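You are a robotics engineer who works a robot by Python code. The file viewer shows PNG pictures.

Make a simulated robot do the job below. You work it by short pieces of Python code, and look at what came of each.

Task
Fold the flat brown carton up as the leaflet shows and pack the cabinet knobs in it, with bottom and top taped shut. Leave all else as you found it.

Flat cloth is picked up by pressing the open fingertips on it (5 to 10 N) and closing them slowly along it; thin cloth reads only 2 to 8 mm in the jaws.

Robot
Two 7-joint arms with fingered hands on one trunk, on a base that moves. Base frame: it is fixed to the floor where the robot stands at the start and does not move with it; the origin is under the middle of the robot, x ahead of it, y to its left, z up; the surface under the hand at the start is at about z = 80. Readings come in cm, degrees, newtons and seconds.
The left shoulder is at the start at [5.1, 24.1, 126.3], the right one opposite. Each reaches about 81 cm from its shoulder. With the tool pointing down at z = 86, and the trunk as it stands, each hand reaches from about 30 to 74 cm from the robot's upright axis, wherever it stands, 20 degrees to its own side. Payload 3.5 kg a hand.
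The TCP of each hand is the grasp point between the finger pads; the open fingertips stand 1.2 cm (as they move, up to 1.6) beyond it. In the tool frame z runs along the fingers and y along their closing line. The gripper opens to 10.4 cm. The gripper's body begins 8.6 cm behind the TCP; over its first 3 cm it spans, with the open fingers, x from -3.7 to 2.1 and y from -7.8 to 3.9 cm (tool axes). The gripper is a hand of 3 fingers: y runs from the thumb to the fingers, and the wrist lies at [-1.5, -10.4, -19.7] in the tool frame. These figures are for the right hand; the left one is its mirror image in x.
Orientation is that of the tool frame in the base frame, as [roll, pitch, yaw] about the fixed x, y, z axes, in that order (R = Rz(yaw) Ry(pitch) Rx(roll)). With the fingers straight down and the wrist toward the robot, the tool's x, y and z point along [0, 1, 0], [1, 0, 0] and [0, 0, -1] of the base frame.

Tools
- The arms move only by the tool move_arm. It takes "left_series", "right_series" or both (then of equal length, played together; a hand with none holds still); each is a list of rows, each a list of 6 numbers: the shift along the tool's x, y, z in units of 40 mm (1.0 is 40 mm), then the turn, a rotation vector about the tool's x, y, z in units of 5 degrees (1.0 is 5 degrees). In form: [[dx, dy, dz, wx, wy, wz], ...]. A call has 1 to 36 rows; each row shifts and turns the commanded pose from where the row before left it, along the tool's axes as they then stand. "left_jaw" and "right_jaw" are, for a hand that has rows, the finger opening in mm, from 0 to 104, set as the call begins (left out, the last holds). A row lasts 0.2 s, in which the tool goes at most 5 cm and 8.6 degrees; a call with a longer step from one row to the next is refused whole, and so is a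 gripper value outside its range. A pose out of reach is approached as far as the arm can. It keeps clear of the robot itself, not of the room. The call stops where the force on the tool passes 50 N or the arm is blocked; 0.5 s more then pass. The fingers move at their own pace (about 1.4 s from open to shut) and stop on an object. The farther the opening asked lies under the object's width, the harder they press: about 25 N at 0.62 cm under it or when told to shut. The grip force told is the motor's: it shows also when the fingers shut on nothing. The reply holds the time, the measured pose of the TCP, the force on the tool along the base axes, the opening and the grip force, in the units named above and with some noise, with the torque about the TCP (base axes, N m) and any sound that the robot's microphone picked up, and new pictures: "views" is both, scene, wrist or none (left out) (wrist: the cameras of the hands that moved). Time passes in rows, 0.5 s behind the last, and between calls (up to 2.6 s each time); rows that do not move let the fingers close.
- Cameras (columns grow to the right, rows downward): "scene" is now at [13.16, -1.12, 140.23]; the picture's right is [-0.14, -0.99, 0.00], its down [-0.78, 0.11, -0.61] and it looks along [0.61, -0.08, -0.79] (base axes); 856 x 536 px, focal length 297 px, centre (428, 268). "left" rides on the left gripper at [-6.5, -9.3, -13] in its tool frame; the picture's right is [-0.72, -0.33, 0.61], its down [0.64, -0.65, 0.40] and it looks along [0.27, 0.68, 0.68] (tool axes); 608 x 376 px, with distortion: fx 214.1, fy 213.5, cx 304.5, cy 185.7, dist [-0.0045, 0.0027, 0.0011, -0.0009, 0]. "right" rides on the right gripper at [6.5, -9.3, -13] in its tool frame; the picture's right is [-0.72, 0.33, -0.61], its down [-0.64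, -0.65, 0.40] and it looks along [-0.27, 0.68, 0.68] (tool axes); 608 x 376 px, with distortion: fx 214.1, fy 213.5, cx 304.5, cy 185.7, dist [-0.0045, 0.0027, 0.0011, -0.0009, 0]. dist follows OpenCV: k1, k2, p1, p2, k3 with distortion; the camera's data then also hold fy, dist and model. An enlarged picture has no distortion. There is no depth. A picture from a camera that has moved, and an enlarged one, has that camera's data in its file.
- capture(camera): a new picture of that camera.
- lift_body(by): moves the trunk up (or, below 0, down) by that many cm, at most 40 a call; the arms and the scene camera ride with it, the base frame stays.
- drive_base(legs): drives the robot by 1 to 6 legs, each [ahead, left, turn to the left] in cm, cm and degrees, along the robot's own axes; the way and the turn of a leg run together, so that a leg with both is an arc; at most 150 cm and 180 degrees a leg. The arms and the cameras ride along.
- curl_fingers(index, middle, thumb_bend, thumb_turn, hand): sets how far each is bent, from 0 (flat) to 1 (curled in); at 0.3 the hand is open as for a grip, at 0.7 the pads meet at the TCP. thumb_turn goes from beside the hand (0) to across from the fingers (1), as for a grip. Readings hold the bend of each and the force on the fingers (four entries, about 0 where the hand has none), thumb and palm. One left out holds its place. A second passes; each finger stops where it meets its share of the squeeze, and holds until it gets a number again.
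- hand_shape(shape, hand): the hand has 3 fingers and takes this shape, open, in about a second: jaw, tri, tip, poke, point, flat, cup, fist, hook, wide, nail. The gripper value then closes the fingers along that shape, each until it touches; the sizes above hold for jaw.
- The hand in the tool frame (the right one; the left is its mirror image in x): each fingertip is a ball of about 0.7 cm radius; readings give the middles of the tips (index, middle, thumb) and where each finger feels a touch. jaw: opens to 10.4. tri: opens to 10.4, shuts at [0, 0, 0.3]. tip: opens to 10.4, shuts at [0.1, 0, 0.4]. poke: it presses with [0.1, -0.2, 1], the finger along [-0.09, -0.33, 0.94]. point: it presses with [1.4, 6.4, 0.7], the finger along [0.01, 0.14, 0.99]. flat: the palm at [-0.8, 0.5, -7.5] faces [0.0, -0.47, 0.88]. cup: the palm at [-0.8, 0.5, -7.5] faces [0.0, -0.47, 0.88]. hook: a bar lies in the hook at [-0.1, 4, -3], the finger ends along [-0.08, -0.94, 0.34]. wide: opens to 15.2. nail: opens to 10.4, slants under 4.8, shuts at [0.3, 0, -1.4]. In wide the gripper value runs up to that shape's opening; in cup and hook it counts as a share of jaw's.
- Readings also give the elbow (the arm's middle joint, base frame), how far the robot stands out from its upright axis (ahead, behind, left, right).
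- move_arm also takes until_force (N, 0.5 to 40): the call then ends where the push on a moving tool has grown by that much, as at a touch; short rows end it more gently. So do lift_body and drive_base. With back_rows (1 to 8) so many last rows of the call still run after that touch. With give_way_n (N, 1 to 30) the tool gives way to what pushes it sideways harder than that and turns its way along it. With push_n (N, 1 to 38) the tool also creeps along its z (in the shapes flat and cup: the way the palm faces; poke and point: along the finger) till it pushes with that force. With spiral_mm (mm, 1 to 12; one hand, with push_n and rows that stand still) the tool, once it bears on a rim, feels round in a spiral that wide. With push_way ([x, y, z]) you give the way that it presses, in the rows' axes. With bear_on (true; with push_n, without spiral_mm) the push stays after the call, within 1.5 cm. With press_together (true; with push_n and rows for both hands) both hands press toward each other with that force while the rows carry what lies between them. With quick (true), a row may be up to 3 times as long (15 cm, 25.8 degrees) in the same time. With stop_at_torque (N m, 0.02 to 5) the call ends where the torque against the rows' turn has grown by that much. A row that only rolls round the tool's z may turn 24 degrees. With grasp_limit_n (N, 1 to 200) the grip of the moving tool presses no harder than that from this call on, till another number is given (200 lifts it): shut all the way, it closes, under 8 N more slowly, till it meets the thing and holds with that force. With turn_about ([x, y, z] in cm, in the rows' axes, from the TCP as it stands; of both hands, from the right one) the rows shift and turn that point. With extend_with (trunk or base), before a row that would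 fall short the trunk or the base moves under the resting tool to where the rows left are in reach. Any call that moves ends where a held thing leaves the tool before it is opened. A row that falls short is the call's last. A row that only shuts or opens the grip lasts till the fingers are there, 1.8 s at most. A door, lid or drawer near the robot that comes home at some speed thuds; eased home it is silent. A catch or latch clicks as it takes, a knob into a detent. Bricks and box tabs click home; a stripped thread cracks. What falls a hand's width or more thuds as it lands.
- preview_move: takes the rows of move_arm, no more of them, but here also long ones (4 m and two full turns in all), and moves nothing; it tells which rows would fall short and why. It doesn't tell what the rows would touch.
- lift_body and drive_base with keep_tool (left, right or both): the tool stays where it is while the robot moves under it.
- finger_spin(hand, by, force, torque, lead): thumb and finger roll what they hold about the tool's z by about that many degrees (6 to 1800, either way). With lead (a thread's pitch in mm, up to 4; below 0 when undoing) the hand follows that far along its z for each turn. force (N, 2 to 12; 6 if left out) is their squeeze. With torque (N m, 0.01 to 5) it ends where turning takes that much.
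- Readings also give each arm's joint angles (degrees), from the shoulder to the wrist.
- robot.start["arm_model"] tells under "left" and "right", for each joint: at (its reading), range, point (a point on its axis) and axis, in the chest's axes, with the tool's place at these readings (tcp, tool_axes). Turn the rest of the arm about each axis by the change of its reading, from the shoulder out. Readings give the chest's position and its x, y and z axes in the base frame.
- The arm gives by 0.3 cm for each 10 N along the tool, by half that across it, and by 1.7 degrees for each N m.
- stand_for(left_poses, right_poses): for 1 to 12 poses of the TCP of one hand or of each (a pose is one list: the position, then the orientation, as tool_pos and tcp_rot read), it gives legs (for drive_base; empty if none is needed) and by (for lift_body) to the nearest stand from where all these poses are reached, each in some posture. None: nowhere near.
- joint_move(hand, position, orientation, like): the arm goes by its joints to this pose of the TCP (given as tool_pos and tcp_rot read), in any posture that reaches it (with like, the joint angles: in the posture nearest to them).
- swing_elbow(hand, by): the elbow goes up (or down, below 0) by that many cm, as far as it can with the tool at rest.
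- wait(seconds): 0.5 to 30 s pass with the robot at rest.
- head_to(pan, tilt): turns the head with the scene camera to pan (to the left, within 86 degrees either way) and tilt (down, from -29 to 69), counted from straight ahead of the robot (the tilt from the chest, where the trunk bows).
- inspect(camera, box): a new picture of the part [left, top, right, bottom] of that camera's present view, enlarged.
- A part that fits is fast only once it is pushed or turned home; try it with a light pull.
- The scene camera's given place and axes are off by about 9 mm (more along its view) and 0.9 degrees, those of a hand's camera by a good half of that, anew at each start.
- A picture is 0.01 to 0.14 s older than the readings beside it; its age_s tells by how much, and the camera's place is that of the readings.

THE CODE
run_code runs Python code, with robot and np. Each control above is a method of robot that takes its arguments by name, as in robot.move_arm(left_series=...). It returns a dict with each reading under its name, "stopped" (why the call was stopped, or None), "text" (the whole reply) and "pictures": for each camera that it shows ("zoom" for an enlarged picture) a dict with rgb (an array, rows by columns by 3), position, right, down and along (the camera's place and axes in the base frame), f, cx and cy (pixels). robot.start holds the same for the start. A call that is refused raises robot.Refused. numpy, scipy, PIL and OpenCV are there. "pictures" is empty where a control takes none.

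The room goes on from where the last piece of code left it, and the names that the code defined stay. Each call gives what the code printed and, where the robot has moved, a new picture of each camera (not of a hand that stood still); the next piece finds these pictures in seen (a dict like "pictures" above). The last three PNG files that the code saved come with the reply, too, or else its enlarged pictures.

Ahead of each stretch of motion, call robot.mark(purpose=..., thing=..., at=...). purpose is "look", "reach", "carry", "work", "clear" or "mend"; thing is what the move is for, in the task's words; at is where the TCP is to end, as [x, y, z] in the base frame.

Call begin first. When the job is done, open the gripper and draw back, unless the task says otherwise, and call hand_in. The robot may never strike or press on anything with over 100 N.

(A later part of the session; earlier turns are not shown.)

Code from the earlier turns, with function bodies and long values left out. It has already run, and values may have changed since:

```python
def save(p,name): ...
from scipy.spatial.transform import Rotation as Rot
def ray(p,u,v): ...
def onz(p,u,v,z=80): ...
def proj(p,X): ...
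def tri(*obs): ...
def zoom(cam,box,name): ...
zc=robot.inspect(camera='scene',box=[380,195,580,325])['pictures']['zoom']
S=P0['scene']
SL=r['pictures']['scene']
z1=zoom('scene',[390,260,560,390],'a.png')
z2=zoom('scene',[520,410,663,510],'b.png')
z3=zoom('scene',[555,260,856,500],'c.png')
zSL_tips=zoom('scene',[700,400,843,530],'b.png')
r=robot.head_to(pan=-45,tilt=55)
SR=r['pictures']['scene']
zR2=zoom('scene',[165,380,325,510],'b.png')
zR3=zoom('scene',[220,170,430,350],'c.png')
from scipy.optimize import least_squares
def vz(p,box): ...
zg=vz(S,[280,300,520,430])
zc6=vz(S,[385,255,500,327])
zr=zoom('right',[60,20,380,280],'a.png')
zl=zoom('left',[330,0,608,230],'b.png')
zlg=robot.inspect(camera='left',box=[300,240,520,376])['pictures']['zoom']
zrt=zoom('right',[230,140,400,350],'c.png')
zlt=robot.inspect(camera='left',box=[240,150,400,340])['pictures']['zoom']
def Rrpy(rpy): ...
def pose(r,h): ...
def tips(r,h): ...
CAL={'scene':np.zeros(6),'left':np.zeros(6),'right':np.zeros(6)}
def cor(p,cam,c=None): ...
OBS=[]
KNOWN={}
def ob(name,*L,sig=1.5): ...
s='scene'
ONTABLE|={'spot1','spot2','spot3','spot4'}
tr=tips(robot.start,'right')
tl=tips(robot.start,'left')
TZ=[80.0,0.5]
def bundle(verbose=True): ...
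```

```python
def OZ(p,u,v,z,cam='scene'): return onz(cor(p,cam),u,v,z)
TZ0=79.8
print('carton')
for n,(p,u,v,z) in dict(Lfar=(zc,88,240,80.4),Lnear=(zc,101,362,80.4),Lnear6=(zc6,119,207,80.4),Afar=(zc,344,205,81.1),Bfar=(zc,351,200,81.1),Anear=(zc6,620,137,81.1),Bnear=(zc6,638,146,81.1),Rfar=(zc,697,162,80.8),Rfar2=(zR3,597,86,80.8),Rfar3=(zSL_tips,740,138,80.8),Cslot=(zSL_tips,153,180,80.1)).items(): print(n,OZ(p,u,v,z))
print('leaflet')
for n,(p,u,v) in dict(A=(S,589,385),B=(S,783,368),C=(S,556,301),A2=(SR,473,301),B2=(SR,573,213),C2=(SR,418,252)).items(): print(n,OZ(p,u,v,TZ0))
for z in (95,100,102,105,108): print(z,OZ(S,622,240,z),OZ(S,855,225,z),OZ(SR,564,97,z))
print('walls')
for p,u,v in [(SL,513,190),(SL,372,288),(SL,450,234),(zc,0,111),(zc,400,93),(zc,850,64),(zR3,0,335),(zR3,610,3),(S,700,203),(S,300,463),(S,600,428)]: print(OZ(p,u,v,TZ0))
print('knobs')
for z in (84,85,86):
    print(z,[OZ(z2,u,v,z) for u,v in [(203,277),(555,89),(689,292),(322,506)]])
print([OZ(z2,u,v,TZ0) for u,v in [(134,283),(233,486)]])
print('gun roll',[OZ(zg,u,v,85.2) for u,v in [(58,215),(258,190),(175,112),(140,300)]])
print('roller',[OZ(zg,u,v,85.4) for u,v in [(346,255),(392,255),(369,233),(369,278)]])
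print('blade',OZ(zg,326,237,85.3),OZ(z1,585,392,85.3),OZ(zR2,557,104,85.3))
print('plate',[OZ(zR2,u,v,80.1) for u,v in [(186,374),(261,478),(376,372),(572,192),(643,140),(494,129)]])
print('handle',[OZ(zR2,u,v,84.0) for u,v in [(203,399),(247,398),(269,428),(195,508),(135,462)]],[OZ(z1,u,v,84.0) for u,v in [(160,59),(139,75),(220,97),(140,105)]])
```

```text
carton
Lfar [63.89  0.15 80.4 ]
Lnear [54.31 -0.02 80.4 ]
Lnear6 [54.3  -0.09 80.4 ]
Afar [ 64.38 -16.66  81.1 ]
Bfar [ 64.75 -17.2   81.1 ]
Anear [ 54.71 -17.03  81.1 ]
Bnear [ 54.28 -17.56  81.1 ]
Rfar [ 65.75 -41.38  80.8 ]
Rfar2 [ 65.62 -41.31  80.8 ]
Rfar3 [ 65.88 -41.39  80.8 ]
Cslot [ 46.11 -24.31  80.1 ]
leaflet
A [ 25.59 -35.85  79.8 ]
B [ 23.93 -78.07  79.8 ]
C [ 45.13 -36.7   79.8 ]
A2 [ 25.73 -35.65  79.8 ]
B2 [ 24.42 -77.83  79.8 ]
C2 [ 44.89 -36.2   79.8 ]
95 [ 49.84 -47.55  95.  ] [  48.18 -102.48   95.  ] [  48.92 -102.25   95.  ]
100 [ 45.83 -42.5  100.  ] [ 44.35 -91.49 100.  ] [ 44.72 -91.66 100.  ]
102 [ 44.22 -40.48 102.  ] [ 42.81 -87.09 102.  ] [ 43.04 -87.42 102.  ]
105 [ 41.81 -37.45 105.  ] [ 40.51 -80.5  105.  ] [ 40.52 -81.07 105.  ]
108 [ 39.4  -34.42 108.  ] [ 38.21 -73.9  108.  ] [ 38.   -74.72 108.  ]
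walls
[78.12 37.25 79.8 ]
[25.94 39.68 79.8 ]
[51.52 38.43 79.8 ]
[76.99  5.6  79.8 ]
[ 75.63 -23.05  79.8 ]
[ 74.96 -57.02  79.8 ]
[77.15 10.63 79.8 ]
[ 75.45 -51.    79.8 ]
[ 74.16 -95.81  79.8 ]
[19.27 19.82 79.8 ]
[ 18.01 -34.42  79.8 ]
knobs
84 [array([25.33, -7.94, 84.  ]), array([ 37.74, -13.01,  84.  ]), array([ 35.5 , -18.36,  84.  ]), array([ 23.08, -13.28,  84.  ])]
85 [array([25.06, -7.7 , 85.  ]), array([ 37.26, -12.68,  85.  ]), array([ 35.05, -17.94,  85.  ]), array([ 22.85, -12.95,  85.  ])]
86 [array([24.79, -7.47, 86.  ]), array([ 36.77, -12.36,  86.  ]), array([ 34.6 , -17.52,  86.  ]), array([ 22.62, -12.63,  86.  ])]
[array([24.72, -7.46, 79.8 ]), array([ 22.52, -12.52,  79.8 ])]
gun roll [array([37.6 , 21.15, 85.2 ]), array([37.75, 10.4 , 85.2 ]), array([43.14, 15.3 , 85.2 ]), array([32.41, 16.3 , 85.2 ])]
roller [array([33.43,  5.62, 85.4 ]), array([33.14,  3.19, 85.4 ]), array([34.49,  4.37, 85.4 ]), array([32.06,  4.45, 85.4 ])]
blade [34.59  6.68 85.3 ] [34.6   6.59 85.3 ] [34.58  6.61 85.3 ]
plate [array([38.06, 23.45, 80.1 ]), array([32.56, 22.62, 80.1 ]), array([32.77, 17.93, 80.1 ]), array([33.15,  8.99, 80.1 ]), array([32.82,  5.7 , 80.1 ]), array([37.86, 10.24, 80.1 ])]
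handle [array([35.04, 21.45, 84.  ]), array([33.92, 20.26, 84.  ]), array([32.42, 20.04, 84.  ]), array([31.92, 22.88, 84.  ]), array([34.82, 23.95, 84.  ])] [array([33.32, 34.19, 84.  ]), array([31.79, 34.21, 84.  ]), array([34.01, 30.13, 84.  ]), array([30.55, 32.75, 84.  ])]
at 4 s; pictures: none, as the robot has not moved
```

```python
AM=robot.start['arm_model']
def unit(v): v=np.array(v,float); return v/np.linalg.norm(v)
def chest(r): return np.array(r['chest position'],float),np.array(r['chest axes'],float).T
def fk(h,q,ch):
    m=AM[h]; R=np.eye(3); t=np.zeros(3); pts=[]; axs=[]
    for i in range(7):
        a=unit(m['axis'][i]); p=np.array(m['point'][i])
        pts.append(R@p+t); axs.append(R@a)
        Ri=Rot.from_rotvec(a*np.radians(q[i]-m['at'][i])).as_matrix()
        t=R@(p-Ri@p)+t; R=R@Ri
    tcp=R@np.array(m['tcp'])+t; Rt=R@np.array(m['tool_axes']).T
    c,C=ch
    return C@tcp+c,C@Rt,np.array(pts)@C.T+c,np.array(axs)@C.T
for h in ('left','right'):
    o=fk(h,robot.start[h+'_joint angles'],chest(robot.start)); print(o[0],robot.start[h+'_tool_pos'],o[2][3],robot.start[h+'_elbow'],o[2][1],o[2][5])
def frame(z,y):
    z=unit(z); y=np.array(y,float); y=unit(y-z*(y@z)); return np.array([np.cross(y,z),y,z]).T
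def rpy(R): return Rot.from_matrix(R).as_euler('xyz',degrees=True)
def RA(ax,deg): return Rot.from_rotvec(unit(ax)*np.radians(deg)).as_matrix()
def scoop(h,tau):
    s=1 if h=='left' else -1; t=np.radians(tau)
    return frame([0,-s*np.sin(t),-np.cos(t)],[0,s*np.cos(t),-np.sin(t)])
def row(p0,R0,p1,R1):
    return list(R0.T@(p1-p0)/4)+list(Rot.from_matrix(R0.T@R1).as_rotvec(degrees=True)/5)
ST=r
pl,Rl=pose(ST,'left'); pr,Rr=pose(ST,'right')
Lp=np.array([59,21,81.3]); Rp=np.array([59.5,-22,81.3])
o=robot.preview_move(left_series=[row(pl,Rl,Lp,scoop('left',45))],right_series=[row(pr,Rr,Rp,scoop('right',45))]); print(o)
o=robot.stand_for(left_poses=[list(Lp)+list(rpy(scoop('left',45)))],right_poses=[list(Rp)+list(rpy(scoop('right',45)))]); print(o)
```

```text
[ 42.84   9.18 101.75] [42.9, 9.07, 101.74] [18.38 20.57 99.4 ] [18.43, 20.41, 99.69] [  4.96  24.15 126.33] [ 32.41  10.66 121.49]
[ 40.52 -23.96  92.96] [40.67, -23.95, 92.95] [  7.82 -32.87  97.52] [7.82, -32.9, 97.19] [  4.96 -23.95 126.33] [ 30.13 -25.46 112.71]
{'stopped': None, 'text': 'every row is in reach\nleft fingertips at the last pose, as now bent (base frame): [[59.6, 24.9, 77.0], [57.9, 24.9, 76.8], [59.0, 16.7, 85.3]]\nright fingertips at the last pose, as now bent (base frame): [[60.1, -26.0, 77.0], [58.4, -26.0, 76.8], [59.5, -17.8, 85.3]]', 'every row is in reach': '', 'left fingertips at the last pose, as now bent (base frame)': [[59.6, 24.9, 77.0], [57.9, 24.9, 76.8], [59.0, 16.7, 85.3]], 'right fingertips at the last pose, as now bent (base frame)': [[60.1, -26.0, 77.0], [58.4, -26.0, 76.8], [59.5, -17.8, 85.3]], 'pictures': {}}
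{'stopped': None, 'text': 'legs: []\nby: -20.0', 'legs': [], 'by': -20.0, 'pictures': {}}
at 4 s; pictures: scene
```

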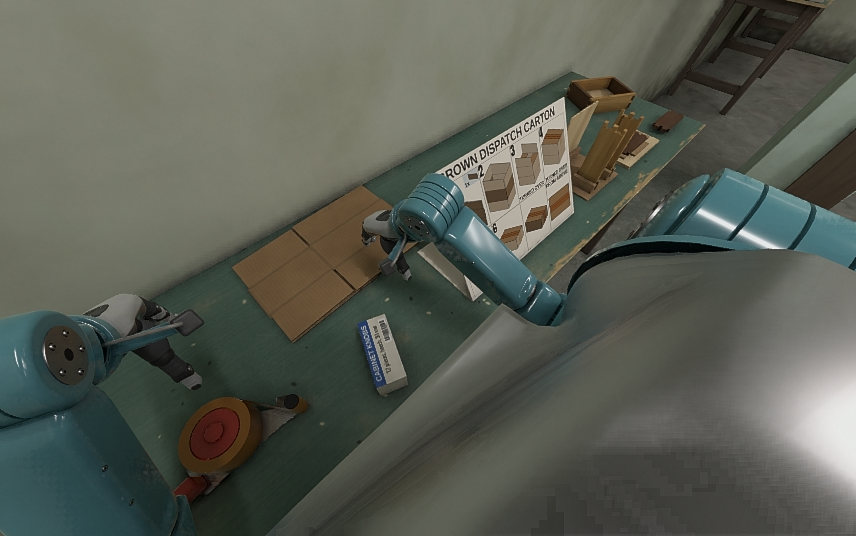

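```python
def ik(h,p,R,ch,q0,qn=None,w=0.02):
    rg=np.array(AM[h]['range']); qn=np.array(q0 if qn is None else qn,float)
    def res(q):
        a,B,_,_=fk(h,q,ch)
        return np.concatenate([(a-p),Rot.from_matrix(B@R.T).as_rotvec(degrees=True)*0.5,(q-qn)*w*0.1])
    so=least_squares(res,np.clip(q0,rg[:,0]+.01,rg[:,1]-.01),bounds=(rg[:,0],rg[:,1]))
    a,B,pts,ax=fk(h,so.x,ch)
    return so.x,np.linalg.norm(a-p),np.degrees(np.linalg.norm(Rot.from_matrix(B@R.T).as_rotvec())),pts
CH0=chest(robot.start)
def chz(dz,dx=0): return (CH0[0]+[dx,0,dz],CH0[1])
qL=np.array(ST['left_joint angles']); qR=np.array(ST['right_joint angles'])
for dz in (0,-8,-14):
    print('dz',dz)
    for h,q,seq in (('left',qL,[([59,-3,81.8],scoop('left',45)),([59,20,81.3],scoop('left',45)),([59,18,90],scoop('left',60)),([58,17,97],RA([0,1,0],-45)@scoop('left',60)),([58,15,93.5],RA([0,1,0],-90)@scoop('left',60))]),
                    ('right',qR,[([59.5,-21.5,81.3],scoop('right',45)),([59,-19,90],scoop('right',60)),([58,-17,97],RA([0,1,0],-45)@scoop('right',60)),([58,-15,93.5],RA([0,1,0],-90)@scoop('right',60))])):
        for p,R in seq:
            q,e,ea,pts=ik(h,np.array(p,float),R,chz(dz),q)
            print(h,p,np.round(q),round(e,2),round(ea,1),'elbow',pts[3],'wrist',pts[5])
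```

```text
dz 0
left [59, -3, 81.8] [ 65. -20.   1.  11.  -4. -68. 108.] 1.91 2.5 elbow [ 30.93  13.9  114.56] wrist [ 54.94   4.42 103.72]
left [59, 20, 81.3] [ 57.   1.   7.  28.   3. -81.  85.] 0.0 0.0 elbow [ 30.6   24.94 110.2 ] wrist [ 57.5   26.57 102.63]
left [59, 18, 90] [ 55.   1.  14.  46.  12. -99.  82.] 0.0 0.0 elbow [ 29.9   25.21 109.15] wrist [ 57.5   29.87 108.91]
left [58, 17, 97] [ 26.  -7.  15.  98.  23. -81.  68.] 0.0 0.0 elbow [18.48 21.45 99.35] wrist [ 43.57  28.87 109.31]
left [58, 15, 93.5] [ 20. -21.  37.  79.  71. -53. -12.] 0.0 0.0 elbow [14.85 14.89 99.22] wrist [39.09 26.87 91.99]
right [59.5, -21.5, 81.3] [ 62.   4.   2.  17.   9. -76.  84.] 0.02 0.0 elbow [ 31.89 -26.05 112.61] wrist [ 57.96 -28.05 102.64]
right [59, -19, 90] [ 55.   4.   9.  45.  19. -98.  83.] 0.0 0.0 elbow [ 29.85 -26.54 109.25] wrist [ 57.5  -30.85 108.91]
right [58, -17, 97] [ 25.  -2.  11.  98.  26. -79.  72.] 0.0 0.0 elbow [ 18.13 -23.28  99.06] wrist [ 43.56 -28.85 109.31]
right [58, -15, 93.5] [ 19. -19.  34.  79.  73. -50. -11.] 0.0 0.0 elbow [ 14.38 -15.59  98.78] wrist [ 39.09 -26.86  91.99]
dz -8
left [59, -3, 81.8] [ 72. -20.  -3.  13.   3. -79. 110.] 0.1 0.1 elbow [ 32.1   13.49 110.09] wrist [ 57.36   3.62 103.15]
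left [59, 20, 81.3] [  54.    2.    2.   51.    8. -100.   89.] 0.0 0.0 elbow [ 29.6   25.33 100.73] wrist [ 57.5   26.57 102.63]
left [59, 18, 90] [  58.    2.   10.   57.   17. -112.   89.] 0.0 0.0 elbow [ 30.64  25.59 102.3 ] wrist [ 57.5   29.87 108.91]
left [58, 17, 97] [ 33.  -3.  12. 105.  23. -92.  78.] 0.0 0.0 elbow [21.57 23.04 93.01] wrist [ 43.57  28.87 109.31]
left [58, 15, 93.5] [ 15. -16.  21.  96.  62. -46.  14.] 0.0 0.0 elbow [12.95 17.08 89.97] wrist [39.09 26.87 91.99]
right [59.5, -21.5, 81.3] [ 56.   1.   8.  47.   3. -99.  85.] 0.0 0.0 elbow [ 30.18 -25.09 101.59] wrist [ 57.99 -28.05 102.64]
right [59, -19, 90] [  58.    0.   15.   57.   11. -113.   85.] 0.0 0.0 elbow [ 30.86 -24.95 102.65] wrist [ 57.5  -30.85 108.91]
right [58, -17, 97] [ 34.  -7.  16. 105.  19. -94.  73.] 0.0 0.0 elbow [ 21.96 -20.81  93.45] wrist [ 43.56 -28.85 109.31]
right [58, -15, 93.5] [ 18. -20.  27.  96.  60. -51.  10.] 0.0 0.0 elbow [ 13.79 -14.96  90.78] wrist [ 39.09 -26.86  91.99]
dz -14
left [59, -3, 81.8] [ 67. -23.   2.  34.  -4. -96. 109.] 0.01 0.0 elbow [ 31.04  12.66 102.03] wrist [ 57.49   3.57 103.13]
left [59, 20, 81.3] [  57.   -1.    7.   58.    2. -110.   87.] 0.0 0.0 elbow [30.44 24.   95.93] wrist [ 57.5   26.57 102.63]
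left [59, 18, 90] [  62.   10.   -6.   61.   38. -115.  101.] 0.0 0.0 elbow [31.48 29.3  98.6 ] wrist [ 57.5   29.86 108.91]
left [58, 17, 97] [ 39.  11.  -0. 107.  34. -94.  95.] 0.0 0.0 elbow [23.91 29.94 89.41] wrist [ 43.57  28.87 109.31]
left [58, 15, 93.5] [ 15.  17. -10. 105.  42. -23.  70.] 0.0 0.0 elbow [12.81 32.71 84.34] wrist [39.09 26.87 92.  ]
right [59.5, -21.5, 81.3] [  58.    0.    9.   55.    1. -109.   85.] 0.0 0.0 elbow [ 30.87 -24.61  96.65] wrist [ 57.99 -28.05 102.63]
right [59, -19, 90] [  62.   12.   -6.   60.   38. -115.  100.] 0.0 0.0 elbow [ 31.42 -29.8   98.8 ] wrist [ 57.5  -30.85 108.91]
right [58, -17, 97] [ 39.  11.   0. 107.  34. -94.  95.] 0.0 0.0 elbow [ 23.88 -29.94  89.44] wrist [ 43.56 -28.85 109.31]
right [58, -15, 93.5] [ 15.  18. -10. 105.  43. -23.  69.] 0.0 0.0 elbow [ 12.79 -32.64  84.39] wrist [ 39.09 -26.85  92.  ]
at 4 s; pictures: none, as the robot has not moved
```

```python
from scipy.interpolate import PchipInterpolator, CubicSpline
from scipy.spatial.transform import RotationSpline, Slerp
LOG=[]
def upd(r,show=True):
    global ST
    if 'left_tool_pos' in r: ST=r; LOG.append({k:v for k,v in r.items() if k!='pictures'})
    if show: brief(r)
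    return r
def brief(r=None):
    r=r or ST
    print('t',r.get('time'),'stopped:',r.get('stopped'))
    for h in ('left','right'):
        print(' ',h[0].upper(),r[h+'_tool_pos'],r[h+'_tcp_rot'],'F',r[h+'_ft_force'],'M',r[h+'_moment'],'gap',r[h+'_finger_gap'],'grip',r[h+'_gripper_force'],'ff',r[h+'_finger forces'],'\n     q',r[h+'_joint angles'],'elb',r[h+'_elbow'])
    print('  chest',r['chest position'],r['chest axes'][0],'out',r['stands out'],'base',r['robot x, y, heading'])
    std=('left_','right_','time','trunk travel','robot x','stands out','chest','head pan')
    for l in r['text'].split('\n'):
        if (not l.startswith(std)) or any(w in l.split(':')[0] for w in ('touch','mean','sound')): print('  >>',l)
def curve(start,wps,smooth=True):
    P=np.array([start[0]]+[np.array(w[0],float) for w in wps]); Rs=Rot.from_matrix([start[1]]+[w[1] for w in wps])
    dl=np.linalg.norm(np.diff(P,axis=0),axis=1); da=np.degrees((Rs[:-1].inv()*Rs[1:]).magnitude())
    d=np.maximum(np.hypot(dl,da*0.45),1e-3); t=np.concatenate([[0],np.cumsum(d)]); t/=t[-1]
    fp=PchipInterpolator(t,P) if (smooth and len(P)>2) else (lambda s:np.array([np.interp(s,t,P[:,i]) for i in range(3)]))
    sl=Slerp(t,Rs)
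    return lambda s:(np.array(fp(s)),sl(np.clip(s,0,1)).as_matrix())
def ease(N,a=0.25):
    u=(np.arange(N)+.5)/N; v=np.minimum(1,np.minimum(u,1-u)/a) if a>0 else np.ones(N); v=np.sin(v*np.pi/2); s=np.cumsum(v); return s/s[-1]
def mkrows(start,poses):
    rows=[]; p,R=start
    for p1,R1 in poses: rows.append([float(x) for x in row(p,R,np.array(p1),R1)]); p,R=np.array(p1),R1
    return rows
def plan(left=None,right=None,v=3.5,w=7.5,n=None,a=0.25,smooth=True):
    F={}
    for h,x in (('left',left),('right',right)):
        if x is None: continue
        F[h]=x if callable(x) else curve(pose(ST,h),x,smooth)
    for N in ([n] if n else range(1,109)):
        ss=ease(N,a); out={h:[f(s) for s in ss] for h,f in F.items()}
        rows={h:mkrows(pose(ST,h),out[h]) for h in F}
        A=np.concatenate([np.array(x) for x in rows.values()])
        if np.linalg.norm(A[:,:3],axis=1).max()*4<=v+1e-6 and np.linalg.norm(A[:,3:],axis=1).max()*5<=w+1e-6: break
    return rows,out
def check(out,ch=None,every=3):
    ch=ch or chest(ST)
    for h,ps in out.items():
        q=np.array(ST[h+'_joint angles'])
        for i,(p,R) in enumerate(ps):
            q,e,ea,pts=ik(h,p,R,ch,q)
            if i%every==every-1 or i==len(ps)-1 or e>.2: print(h,i,p,np.round(q),'err',round(e,2),round(ea,1),'elb',pts[3],'wr',pts[5])
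def prev(rows):
    o=robot.preview_move(**{h+'_series':x[:36] for h,x in rows.items()}); print(o['text']); return o
def run(rows,hold=0,show=True,**kw):
    rows={h:x+[[0]*6]*hold for h,x in rows.items()}
    N=len(next(iter(rows.values()))); i=0
    while i<N:
        r=robot.move_arm(**{h+'_series':x[i:i+36] for h,x in rows.items()},**kw); i+=36
        upd(r,False)
        if r['stopped']: break
    if show: brief(r)
    return r
def go(left=None,right=None,v=3.5,w=7.5,n=None,a=0.25,smooth=True,hold=0,**kw):
    rows,out=plan(left,right,v,w,n,a,smooth); return run(rows,hold,**kw)
def cur(h): return pose(ST,h)
def rel(h,d,R=None):
    p,R0=cur(h); return (p+np.array(d,float),R0 if R is None else R@R0)
Y=[0,1,0]
L1=(np.array([59.1,-3,89.5]),RA(Y,-16)@scoop('left',45)); R1=(np.array([59.0,-22.5,95]),scoop('right',45))
rows,out=plan([L1],[R1]); print(len(rows['left'])); check(out); prev(rows)
robot.mark(purpose='reach',thing='flat brown carton',at=list(L1[0]))
upd(robot.head_to(pan=0,tilt=50),False)
r=run(rows,left_jaw=0,right_jaw=0)
print(r['left_fingertips'],r['right_fingertips'])
```

```text
17
left 2 [ 44.65   7.76 100.42] [  27.   -8.  -25.  121.  -15. -112.   28.] err 0.0 0.0 elb [18.33 18.62 99.71] wr [ 34.8    9.49 120.43]
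left 5 [48.09  5.19 97.82] [  28.  -16.  -20.  108.  -19. -106.   43.] err 0.0 0.0 elb [ 18.7   15.14 100.87] wr [ 39.35   7.7  118.25]
left 8 [51.58  2.6  95.18] [  31.  -22.  -12.   94.  -21. -100.   59.] err 0.0 0.0 elb [ 19.72  12.27 102.68] wr [ 43.7    6.23 115.8 ]
left 11 [55.07  0.   92.55] [ 37. -23.  -9.  78. -17. -94.  81.] err 0.0 0.0 elb [ 22.    11.98 104.43] wr [ 47.69   4.97 113.07]
left 14 [58.27 -2.39 90.12] [ 44. -23.  -6.  62. -12. -86. 100.] err 0.0 0.0 elb [ 24.51  12.11 106.55] wr [ 50.99   3.86 110.33]
left 16 [59.1 -3.  89.5] [ 46. -23.  -5.  57. -11. -83. 105.] err 0.0 0.0 elb [ 25.24  12.15 107.27] wr [ 51.78   3.57 109.59]
right 2 [ 42.65 -23.79  93.17] [ 11.  14.  -6. 127.   7. -99.  22.] err 0.0 0.0 elb [ 11.05 -30.77  97.45] wr [ 33.28 -25.04 113.45]
right 5 [ 46.55 -23.49  93.61] [  23.    7.   -3.  114.    2. -107.   34.] err 0.0 0.0 elb [ 16.78 -27.36  98.65] wr [ 39.5  -24.86 114.79]
right 8 [ 50.49 -23.17  94.05] [  33.    2.    1.   99.   -2. -112.   46.] err 0.0 0.0 elb [ 21.85 -24.84 101.19] wr [ 45.72 -25.51 115.78]
right 11 [ 54.44 -22.86  94.49] [  44.   -2.    8.   81.   -6. -113.   60.] err 0.0 0.0 elb [ 26.28 -23.4  104.81] wr [ 51.56 -26.88 116.31]
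right 14 [ 58.07 -22.57  94.9 ] [  55.   -3.   15.   63.   -7. -111.   75.] err 0.0 0.0 elb [ 29.86 -23.3  109.09] wr [ 56.36 -28.58 116.38]
right 16 [ 59.  -22.5  95. ] [  58.   -2.   17.   57.   -7. -110.   79.] err 0.0 0.0 elb [ 30.72 -23.52 110.38] wr [ 57.5  -29.05 116.33]
every row is in reach
left fingertips at the last pose, as now bent (base frame): [[60.9, 0.9, 85.5], [59.3, 0.9, 84.9], [58.0, -7.3, 93.4]]
right fingertips at the last pose, as now bent (base frame): [[59.6, -26.5, 90.7], [57.9, -26.5, 90.5], [59.0, -18.3, 99.0]]
t 9.0 stopped: None
  L [59.09, -2.9, 89.44] [-135.0, 15.7, -179.7] F [-0.4, -0.5, 0.8] M [0.04, 0.04, -0.02] gap 0.0 grip 0.0 ff [0.0, 0.1, 0.0, 0.1, 0.0, 0.1] 
     q [52.5, -6.4, -38.4, 56.8, 21.2, -81.5, 124.8] elb [28.47, 18.77, 107.64]
  R [58.85, -22.67, 94.99] [-135.1, 0.1, 0.2] F [0.2, -0.2, -0.3] M [0.01, 0.04, -0.01] gap 0.02 grip 0.1 ff [0.0, 0.0, 0.0, 0.0, 0.1, 0.1] 
     q [57.1, 12.6, -12.4, 57.6, 26.7, -107.3, 96.0] elb [30.31, -30.03, 110.31]
  chest [2.96, 0.12, 126.49] [0.9964, 0.0, -0.0852] out [67.2, 24.0, 29.9, 36.0] base [0.05, -0.19, -0.1]
  >> left joints allow a turn about the tool's z of: [150.0, -30.0]
  >> right joints allow a turn about the tool's z of: [20.0, -140.0]
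[[-0.58, 0.35, 0.43], [1.07, 0.4, 0.38], [-0.03, -1.08, 0.3]] [[0.6, 0.24, 0.37], [-1.17, 0.38, 0.41], [-0.01, -1.01, 0.3]]
at 9 s; pictures: scene, right, left
```

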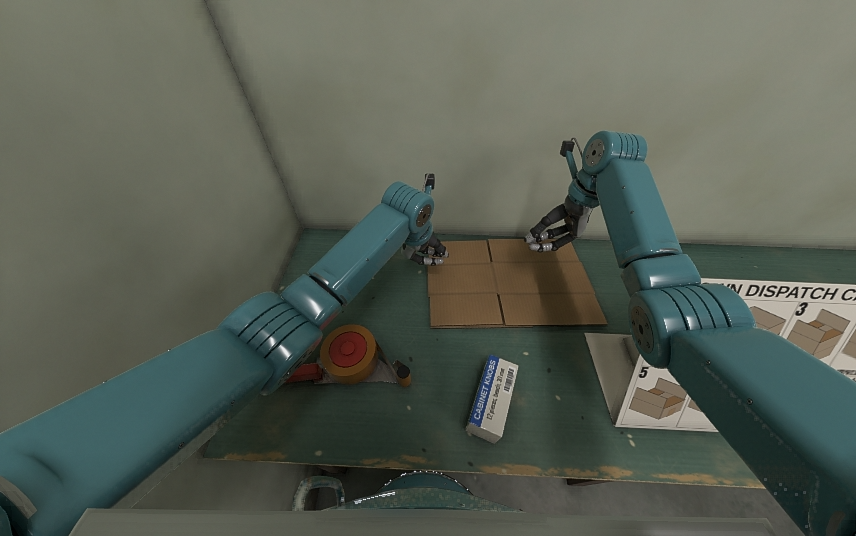

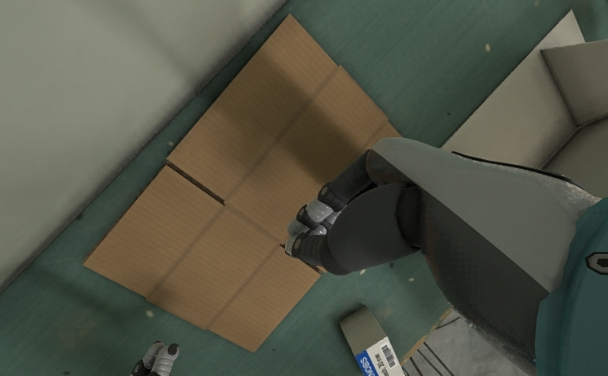

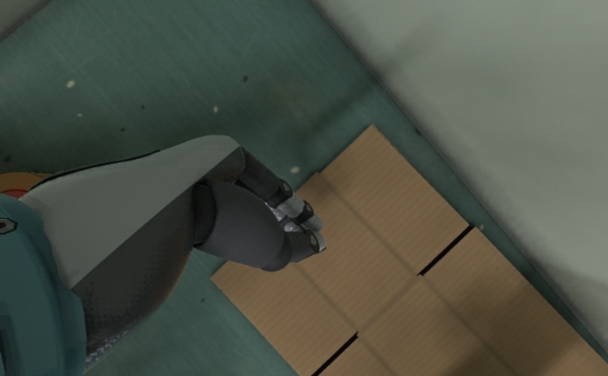

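```python
S1=seen['scene']; Rc1=seen['right']; Lc1=seen['left']; ST1=ST
z51=zoom('scene',[600,340,743,435],'a.png'); z52=zoom('scene',[275,310,425,404],'b.png'); z53=zoom('scene',[405,205,615,335],'c.png')
```

```text
at 9 s; pictures: a.png, b.png, c.png
```

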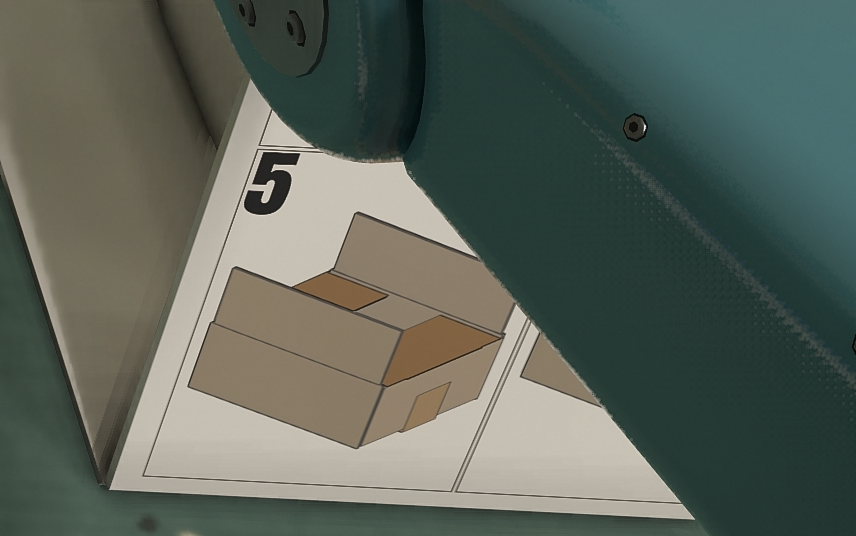

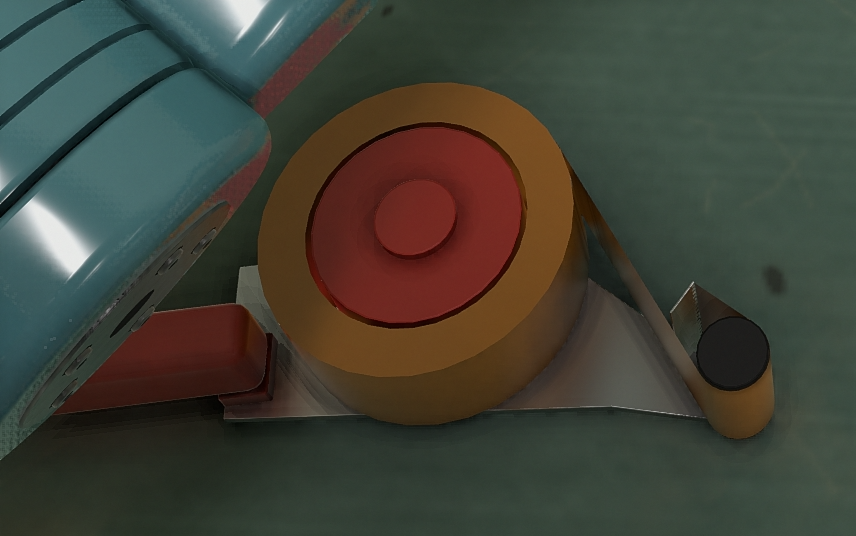

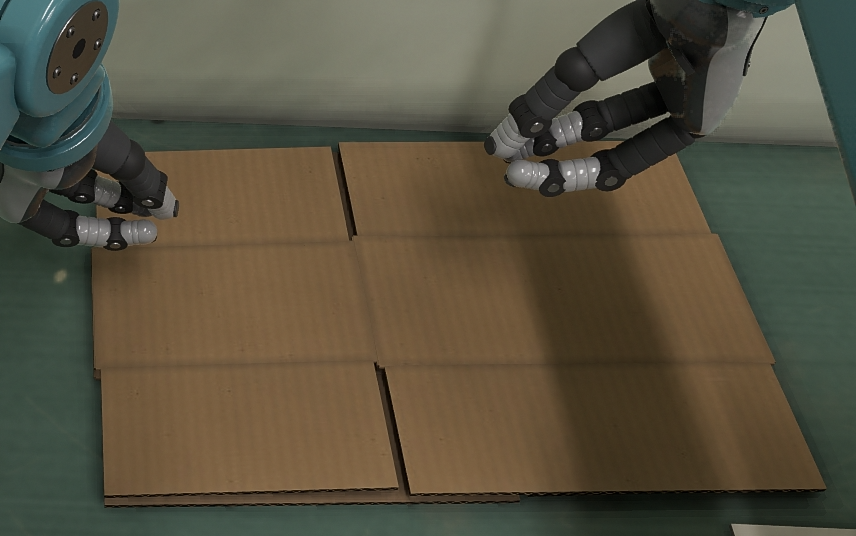

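```python
ob('nL',(z53,s,104,506)); ob('fL',(Rc1,'right',84,264),(Lc1,'left',373,124),sig=.7); ob('nL',(Rc1,'right',254,352),(Lc1,'left',210,277),sig=.7)
ob('fR',(Rc1,'right',290,14),sig=.7); ob('sB',(z53,s,411,494)); ob('sA',(z53,s,398,489)); ob('fsB',(z53,s,339,143)); ob('fsB',(Rc1,'right',167,158),(Lc1,'left',475,226),sig=.7)
ob('spot1',(z53,s,60,276)); ob('spot1',(Rc1,'right',150,313),(Lc1,'left',295,170),sig=.7); ob('spot3',(z52,s,774,279)); ob('roller',(z52,s,733,353)); ob('hub',(z52,s,415,217)); ob('blade',(z52,s,694,282))
KNOWN['rm1']=tips(ST1,'right')[1]; KNOWN['lm1']=tips(ST1,'left')[1]
ob('rm1',(z53,s,518,174),sig=2); ob('lm1',(z53,s,145,232),sig=2)
PT=bundle()
def onplane(p,u,v,P,n,cam='scene'):
    o,d=ray(cor(p,cam),u,v); return o+d*((np.array(P)-o)@n)/(d@n)
p,R=pose(ST1,'right')
for n,(u,v,x) in dict(tip=(518,174,-1.17),dip=(552,187,-2.0),pip=(611,180,-2.1),mcp=(695,125,-2.0),dipbot=(552,197,-2.0),pipbot=(611,192,-2.1),thtip=(502,140,0),thip=(535,124,-.9),thmcp=(577,68,0),thbase=(655,15,0)).items():
    X=onplane(z53,u,v,p+R[:,0]*x,R[:,0]); print(n,R.T@(X-p),'world rel',X-p)
for n,(u,v,z) in dict(Lnear=(94,369,80.4),Lfar=(93,249,80.4),Rnear=(775,363,80.8),Rfar=(718,234,80.8),RB=(826,490,80.8),Dslot=(519,501,80.1)).items(): print(n,OZ(z53,u,v,z))
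```

```text
{'scene': array([-0.16, -0.25, -1.02, -0.87,  0.1 , -0.99]), 'left': array([-0.1 , -0.25,  0.1 , -0.3 , -0.22,  0.24]), 'right': array([-0.03, -0.58,  0.1 ,  0.17, -0.06, -0.27])} table 80.05895189166019
rms 0.6432284972273539 [('lt', 'left', array([-0.74, -3.53])), ('fsB', 'left', array([2.37, 0.04]))]
blade [35.51  5.89 85.6 ]
fL [72.13  0.14 80.59]
fR [ 73.71 -40.28  81.31]
fsB [ 73.08 -16.96  81.06]
hub [37.52 15.63 85.94]
nL [45.09 -0.72 80.34]
roller [33.08  4.38 85.7 ]
sA [ 46.09 -17.16  81.13]
sB [ 45.76 -17.84  81.05]
spot1 [61.62  2.25 80.06]
spot2 [ 39.58 -21.44  80.06]
spot3 [37.9   3.44 80.06]
spot4 [28.22  3.34 80.06]
tip [-1.17  0.22  0.49] world rel [-1.17  0.19 -0.5 ]
dip [-2.    1.45 -0.62] world rel [-2.   -1.47 -0.59]
pip [-2.1   2.97 -3.14] world rel [-2.08 -4.33  0.13]
mcp [-2.    2.19 -7.99] world rel [-1.97 -7.2   4.12]
dipbot [-2.    2.17 -0.23] world rel [-2.   -1.71 -1.37]
pipbot [-2.1   3.85 -2.71] world rel [-2.09 -4.65 -0.8 ]
thtip [-0.   -1.45  0.22] world rel [-0.    1.18  0.86]
thip [-0.9  -2.25 -1.92] world rel [-0.9   0.24  2.95]
thmcp [ 0.   -3.4  -5.06] world rel [ 0.01 -1.16  5.98]
thbase [ 0.   -3.94 -9.32] world rel [ 0.03 -3.79  9.38]
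Lnear [54.18 -0.05 80.4 ]
Lfar [63.62  0.13 80.4 ]
Rnear [ 55.24 -41.54  80.8 ]
Rfar [ 65.54 -41.28  80.8 ]
RB [ 46.59 -41.46  80.8 ]
Dslot [ 45.94 -24.18  80.1 ]
at 9 s; pictures: none, as the robot has not moved
```

```python
robot.mark(purpose='reach',thing='flat brown carton',at=[58.9,-3,82.0])
r=upd(robot.lift_body(by=-4.5))
r=go(left=[(np.array([58.9,-3,81.5]),RA(Y,-12)@scoop('left',38))],v=1.2,w=4,a=0,until_force=3)
```

```text
t 10.1 stopped: None
  L [58.98, -2.9, 84.94] [-135.0, 15.7, -180.0] F [1.2, 0.1, -0.4] M [-0.01, -0.02, 0.0] gap 0.0 grip 24.7 ff [0.0, 0.0, 0.0, 0.0, 0.0, 0.0] 
     q [45.6, -18.0, -14.8, 61.7, -2.6, -86.3, 110.9] elb [26.14, 14.03, 101.13]
  R [58.97, -22.84, 90.6] [-135.1, 0.0, 0.2] F [-0.1, -0.3, -0.3] M [0.03, 0.01, -0.01] gap 0.02 grip 24.7 ff [0.1, 0.1, 0.0, 0.0, 0.0, 0.0] 
     q [55.6, 7.2, -1.3, 62.8, 14.7, -111.9, 90.7] elb [30.88, -27.72, 104.14]
  chest [4.11, 0.02, 122.02] [0.9932, 0.0, -0.1164] out [67.2, 24.0, 30.7, 33.2] base [0.05, -0.19, -0.1]
t 12.1 stopped: stopped in row 3 (left hand): the force on the tool changed by as much as was asked; the commanded pose now lies on the row's line, as far along as the tool got
  L [59.12, -3.06, 82.26] [-140.5, 12.6, 179.8] F [0.1, -0.1, 0.9] M [-0.01, -0.02, -0.01] gap 0.0 grip 24.9 ff [0.0, 0.9, 0.0, 0.0, 0.0, 0.1] 
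     q [50.1, -17.9, -19.5, 50.4, -2.3, -84.0, 116.0] elb [27.49, 13.74, 102.75]
  R [58.95, -22.62, 90.54] [-135.1, 0.1, 0.3] F [0.5, 0.5, -0.5] M [0.0, 0.03, 0.0] gap 0.02 grip 25.4 ff [0.1, 0.0, 0.0, 0.1, 0.0, 0.0] 
     q [55.7, 7.2, -1.4, 62.7, 14.7, -111.9, 90.7] elb [30.87, -27.7, 104.25]
  chest [4.16, 0.02, 122.0] [0.9932, 0.0, -0.1168] out [67.3, 24.0, 30.7, 33.2] base [0.05, -0.19, -0.1]
  >> left_touch: [-, [1.67, 1.85, -0.13], -]
  >> left joints allow a turn about the tool's z of: [160.0, -20.0]
  >> stopped in row 3 (left hand): the force on the tool changed by as much as was asked; the commanded pose now lies on the row's line, as far along as the tool got
at 12 s; pictures: scene, right, left
```

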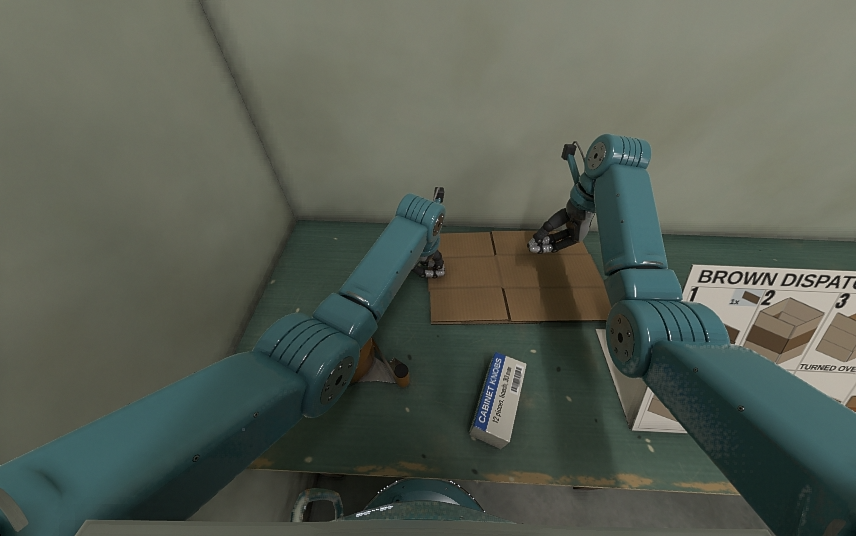

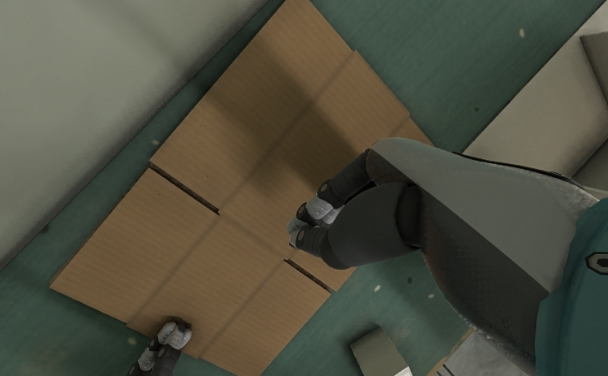

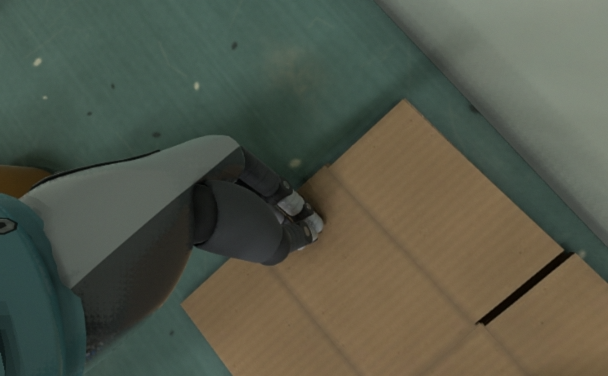

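```python
def touchpts(r,h):
    p,R=pose(r,h); t=r.get(h+'_touch'); print(h,'touch',t)
    try:
        for x in t:
            if isinstance(x,(list,tuple)): print('   world',R@np.array(x,float)+p)
    except Exception as e: print(e)
touchpts(ST,'left')
p,R=cur('left')
robot.mark(purpose='carry',thing='flat brown carton',at=[59.3,18,82.1])
rows,out=plan(left=[(p+[0.3,21,0],R)],v=2.0)
rows['left']=[[0]*6]*2+rows['left']
r=run(rows,push_n=3,push_way=list(R.T@[0,0,-1.]))
touchpts(ST,'left')
```

```text
left touch [None, [1.67, 1.85, -0.13], None]
   world [57.73 -1.54 80.85]
t 15.4 stopped: None
  L [59.21, 18.02, 81.45] [-140.3, 12.8, 179.9] F [0.7, -1.7, 1.4] M [0.04, 0.06, 0.02] gap 0.0 grip 24.3 ff [0.1, 2.5, 0.0, 0.1, 0.0, 0.1] 
     q [40.7, 2.9, -7.5, 70.7, 8.0, -91.2, 96.1] elb [25.57, 25.33, 98.04]
  R [58.94, -22.62, 90.53] [-135.1, 0.1, 0.3] F [0.3, -0.2, 0.7] M [-0.01, -0.01, 0.0] gap 0.02 grip 24.6 ff [0.0, 0.1, 0.0, 0.1, 0.0, 0.1] 
     q [55.7, 7.2, -1.4, 62.7, 14.7, -111.9, 90.7] elb [30.87, -27.7, 104.25]
  chest [4.15, 0.01, 122.01] [0.9932, 0.0, -0.1168] out [67.3, 24.0, 30.4, 33.2] base [0.05, -0.19, -0.1]
  >> left_touch: [-, [1.28, 1.85, -0.14], -]
  >> left joints allow a turn about the tool's z of: [90.0, -40.0]
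left touch [None, [1.28, 1.85, -0.14], None]
   world [58.2  19.53 80.12]
at 15 s; pictures: scene, left
```

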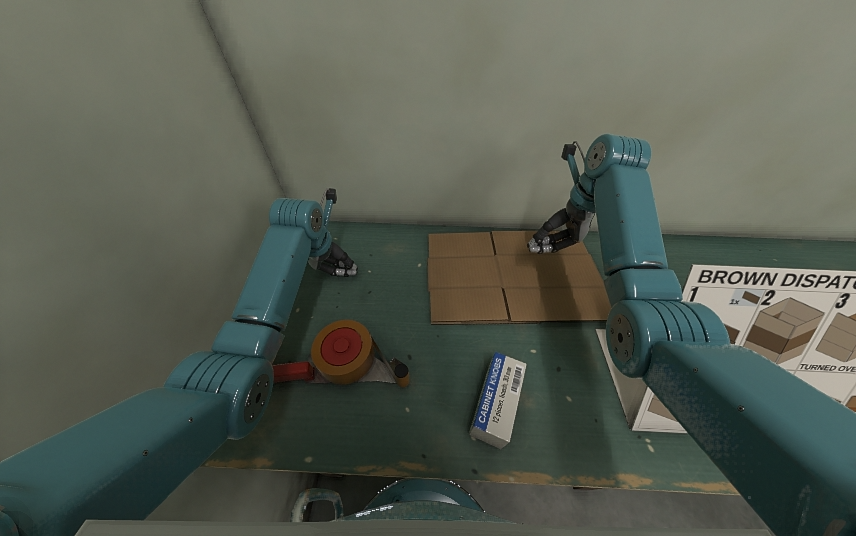

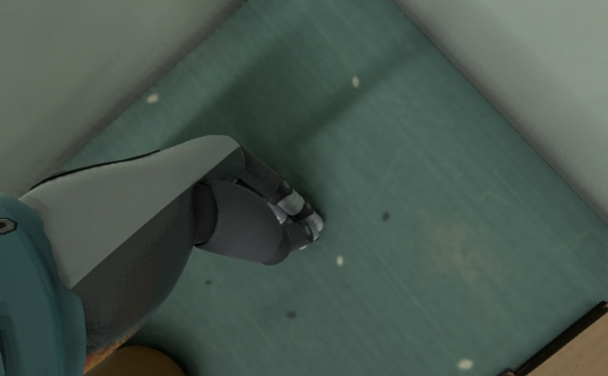

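```python
Rr=scoop('right',10); off=Rr@np.array([-0.25,5.87,0.4])
w1=(np.array([60.1,-43.0,85.0])-off,Rr); w2=(np.array([60.1,-43.0,81.0])-off,Rr)
Lw=[(np.array([59.1,20,82.3]),RA(Y,-7)@scoop('left',38)),(np.array([59.0,22.5,81.6]),scoop('left',38))]
rows,out=plan(left=Lw,right=[w1,w2],v=2.5,w=5); print(len(rows['right'])); check(out); prev(rows)
```

```text
13
left 2 [59.17 18.75 81.94] [ 43.   3.  -7.  69.   8. -94.  96.] err 0.0 0.0 elb [26.09 25.5  99.02] wr [ 53.66  23.08 103.19]
left 5 [59.1  19.97 82.3 ] [ 46.   4.  -7.  65.   8. -96.  95.] err 0.0 0.0 elb [ 27.24  25.9  100.12] wr [ 54.9   23.9  103.92]
left 8 [59.05 21.25 82.15] [ 49.   5.  -7.  60.   9. -98.  93.] err 0.0 0.0 elb [ 28.39  26.37 101.34] wr [ 56.23  25.17 103.99]
left 11 [59.   22.39 81.67] [ 52.   6.  -6.  53.  10. -98.  92.] err 0.0 0.0 elb [ 29.42  26.75 102.58] wr [ 57.39  26.31 103.63]
left 12 [59.  22.5 81.6] [ 52.   6.  -6.  53.  10. -98.  92.] err 0.0 0.0 elb [ 29.52  26.78 102.71] wr [ 57.5   26.42 103.57]
right 2 [ 59.43 -27.69  90.36] [  58.   11.   -4.   59.   12. -110.   88.] err 0.0 0.0 elb [ 30.93 -29.81 105.35] wr [ 57.98 -31.52 112.35]
right 5 [ 60.02 -33.87  89.35] [  60.   15.   -9.   55.    6. -106.   85.] err 0.0 0.0 elb [ 31.1  -31.61 106.38] wr [ 58.54 -33.2  111.66]
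right 8 [ 60.32 -37.    87.43] [  59.   16.  -15.   52.   -1. -101.   87.] err 0.0 0.0 elb [ 31.   -31.58 106.19] wr [ 58.82 -31.86 109.15]
right 11 [ 60.35 -37.29  83.09] [ 58.  14. -18.  44.  -4. -94.  91.] err 0.0 0.0 elb [ 30.89 -30.45 105.52] wr [ 58.85 -30.42 104.33]
right 12 [ 60.35 -37.29  82.41] [ 58.  14. -19.  43.  -4. -92.  91.] err 0.0 0.0 elb [ 30.92 -30.3  105.52] wr [ 58.85 -30.42 103.65]
every row is in reach
left fingertips at the last pose, as now bent (base frame): [[59.6, 22.4, 80.9], [57.9, 22.2, 81.3], [58.9, 22.3, 81.4]]
right fingertips at the last pose, as now bent (base frame): [[61.0, -37.4, 81.9], [59.6, -37.3, 82.0], [60.4, -36.9, 82.2]]
at 15 s; pictures: scene
```

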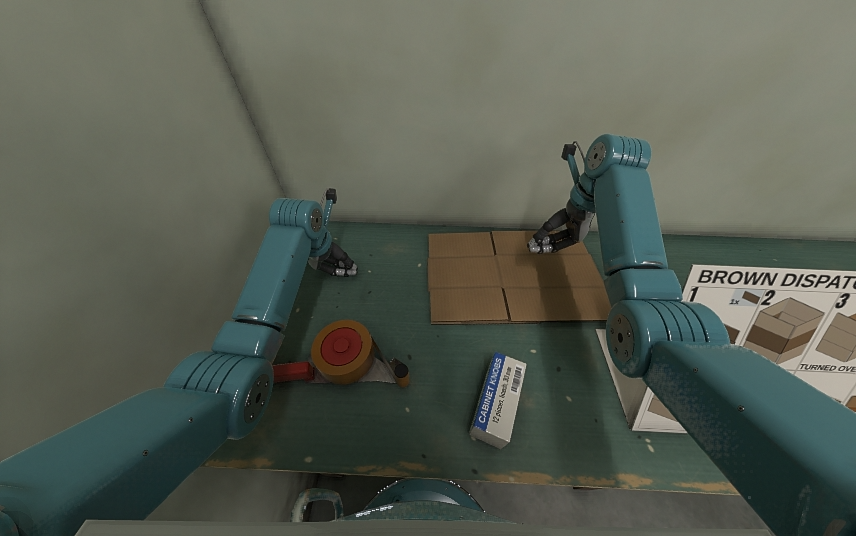

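```python
S2=seen['scene']
z=zoom('scene',[620,230,763,320],'a.png')
zz=vz(S,[600,215,856,395])
print(tri((cor(S2,s),693,265),(cor(zz,s),153,72)))
for zt in (103,105,107): print(OZ(S2,693,265,zt),OZ(zz,153,72,zt))
print(OZ(S2,632,430,80),OZ(S2,596,330,80))
```

```text
(array([ 56.36, -58.45,  87.31]), [0.65, 0.65])
[ 43.55 -39.78 103.  ] [ 43.21 -41.84 103.  ]
[ 41.84 -37.42 105.  ] [ 41.62 -39.69 105.  ]
[ 40.12 -35.07 107.  ] [ 40.02 -37.55 107.  ]
[ 25.58 -35.57  80.  ] [ 44.59 -35.9   80.  ]
at 15 s; pictures: a.png
```

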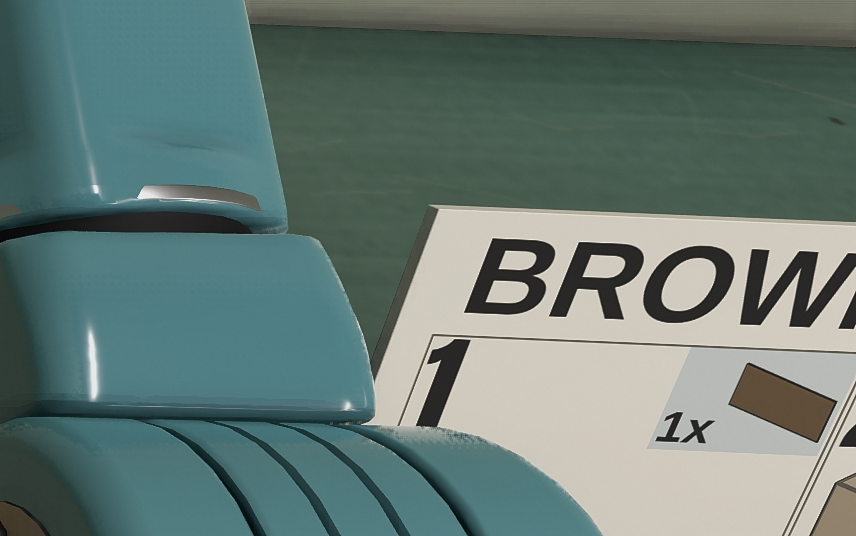

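```python
Rr=scoop('right',7); off=Rr@np.array([-0.25,5.87,0.4])
p0,R0=cur('right')
w1=(np.array([60.1,-42.8,84.5])-off,Rr); w2=(np.array([60.1,-42.8,81.0])-off,Rr)
wm=((p0+w1[0])/2+[0,0,1],scoop('right',25))
rows,out=plan(left=Lw,right=[wm,w1,w2],v=2.5,w=5); print(len(rows['right'])); check({'right':out['right']},every=2)
robot.mark(purpose='mend',thing='flat brown carton',at=list(w2[0]))
r=run(rows,right_jaw=104)
print(tips(r,'right'),tips(r,'left'))
```

```text
12
right 1 [ 59.1  -24.22  90.37] [  56.    8.   -4.   62.   12. -112.   90.] err 0.0 0.0 elb [ 30.72 -28.25 104.58] wr [ 57.65 -29.06 112.16]
right 3 [ 59.42 -27.49  89.7 ] [  57.   10.   -8.   61.    8. -110.   90.] err 0.0 0.0 elb [ 30.84 -29.11 104.98] wr [ 57.93 -28.85 111.98]
right 5 [ 59.76 -30.98  88.77] [  58.   12.  -13.   58.    3. -108.   89.] err 0.0 0.0 elb [ 30.87 -29.9  105.3 ] wr [ 58.25 -28.83 110.98]
right 7 [ 60.18 -35.3   87.42] [  58.   15.  -16.   54.   -1. -103.   89.] err 0.0 0.0 elb [ 30.91 -30.84 105.72] wr [ 58.68 -29.9  109.08]
right 9 [ 60.35 -37.02  84.98] [ 58.  14. -20.  48.  -6. -98.  91.] err 0.0 0.0 elb [ 30.89 -30.37 105.5 ] wr [ 58.85 -29.05 105.82]
right 11 [ 60.35 -37.02  82.11] [ 58.  13. -21.  42.  -6. -92.  93.] err 0.0 0.0 elb [ 30.97 -29.73 105.39] wr [ 58.85 -29.05 102.96]
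t 18.3 stopped: None
  L [59.02, 22.45, 81.42] [-141.9, 0.2, -179.9] F [0.1, -0.1, -0.3] M [0.04, 0.0, -0.01] gap 0.0 grip 24.6 ff [0.0, 0.0, 0.1, 0.1, 0.1, 0.0] 
     q [53.0, 12.2, -20.3, 53.7, 23.9, -95.6, 98.9] elb [29.58, 29.33, 102.82]
  R [60.22, -37.0, 81.98] [-173.1, 0.1, -0.1] F [0.6, -0.5, -0.5] M [-0.03, -0.05, -0.03] gap 10.41 grip 0.0 ff [0.1, 0.0, 0.1, 0.0, 0.0, 0.0] 
     q [58.7, 15.0, -26.8, 42.8, 0.0, -92.7, 95.6] elb [31.04, -30.69, 105.54]
  chest [4.21, 0.02, 121.84] [0.9931, 0.0, -0.1171] out [68.6, 24.0, 35.8, 45.1] base [0.05, -0.19, -0.1]
  >> left joints allow a turn about the tool's z of: [130.0, -20.0]
  >> right joints allow a turn about the tool's z of: [10.0, -130.0]
[[ 60.73 -42.88  80.92]
 [ 59.13 -42.81  80.79]
 [ 60.17 -31.02  82.47]] [[59.61 22.38 80.88]
 [57.88 22.22 81.38]
 [59.03 22.31 81.37]]
at 18 s; pictures: scene, right, left
```

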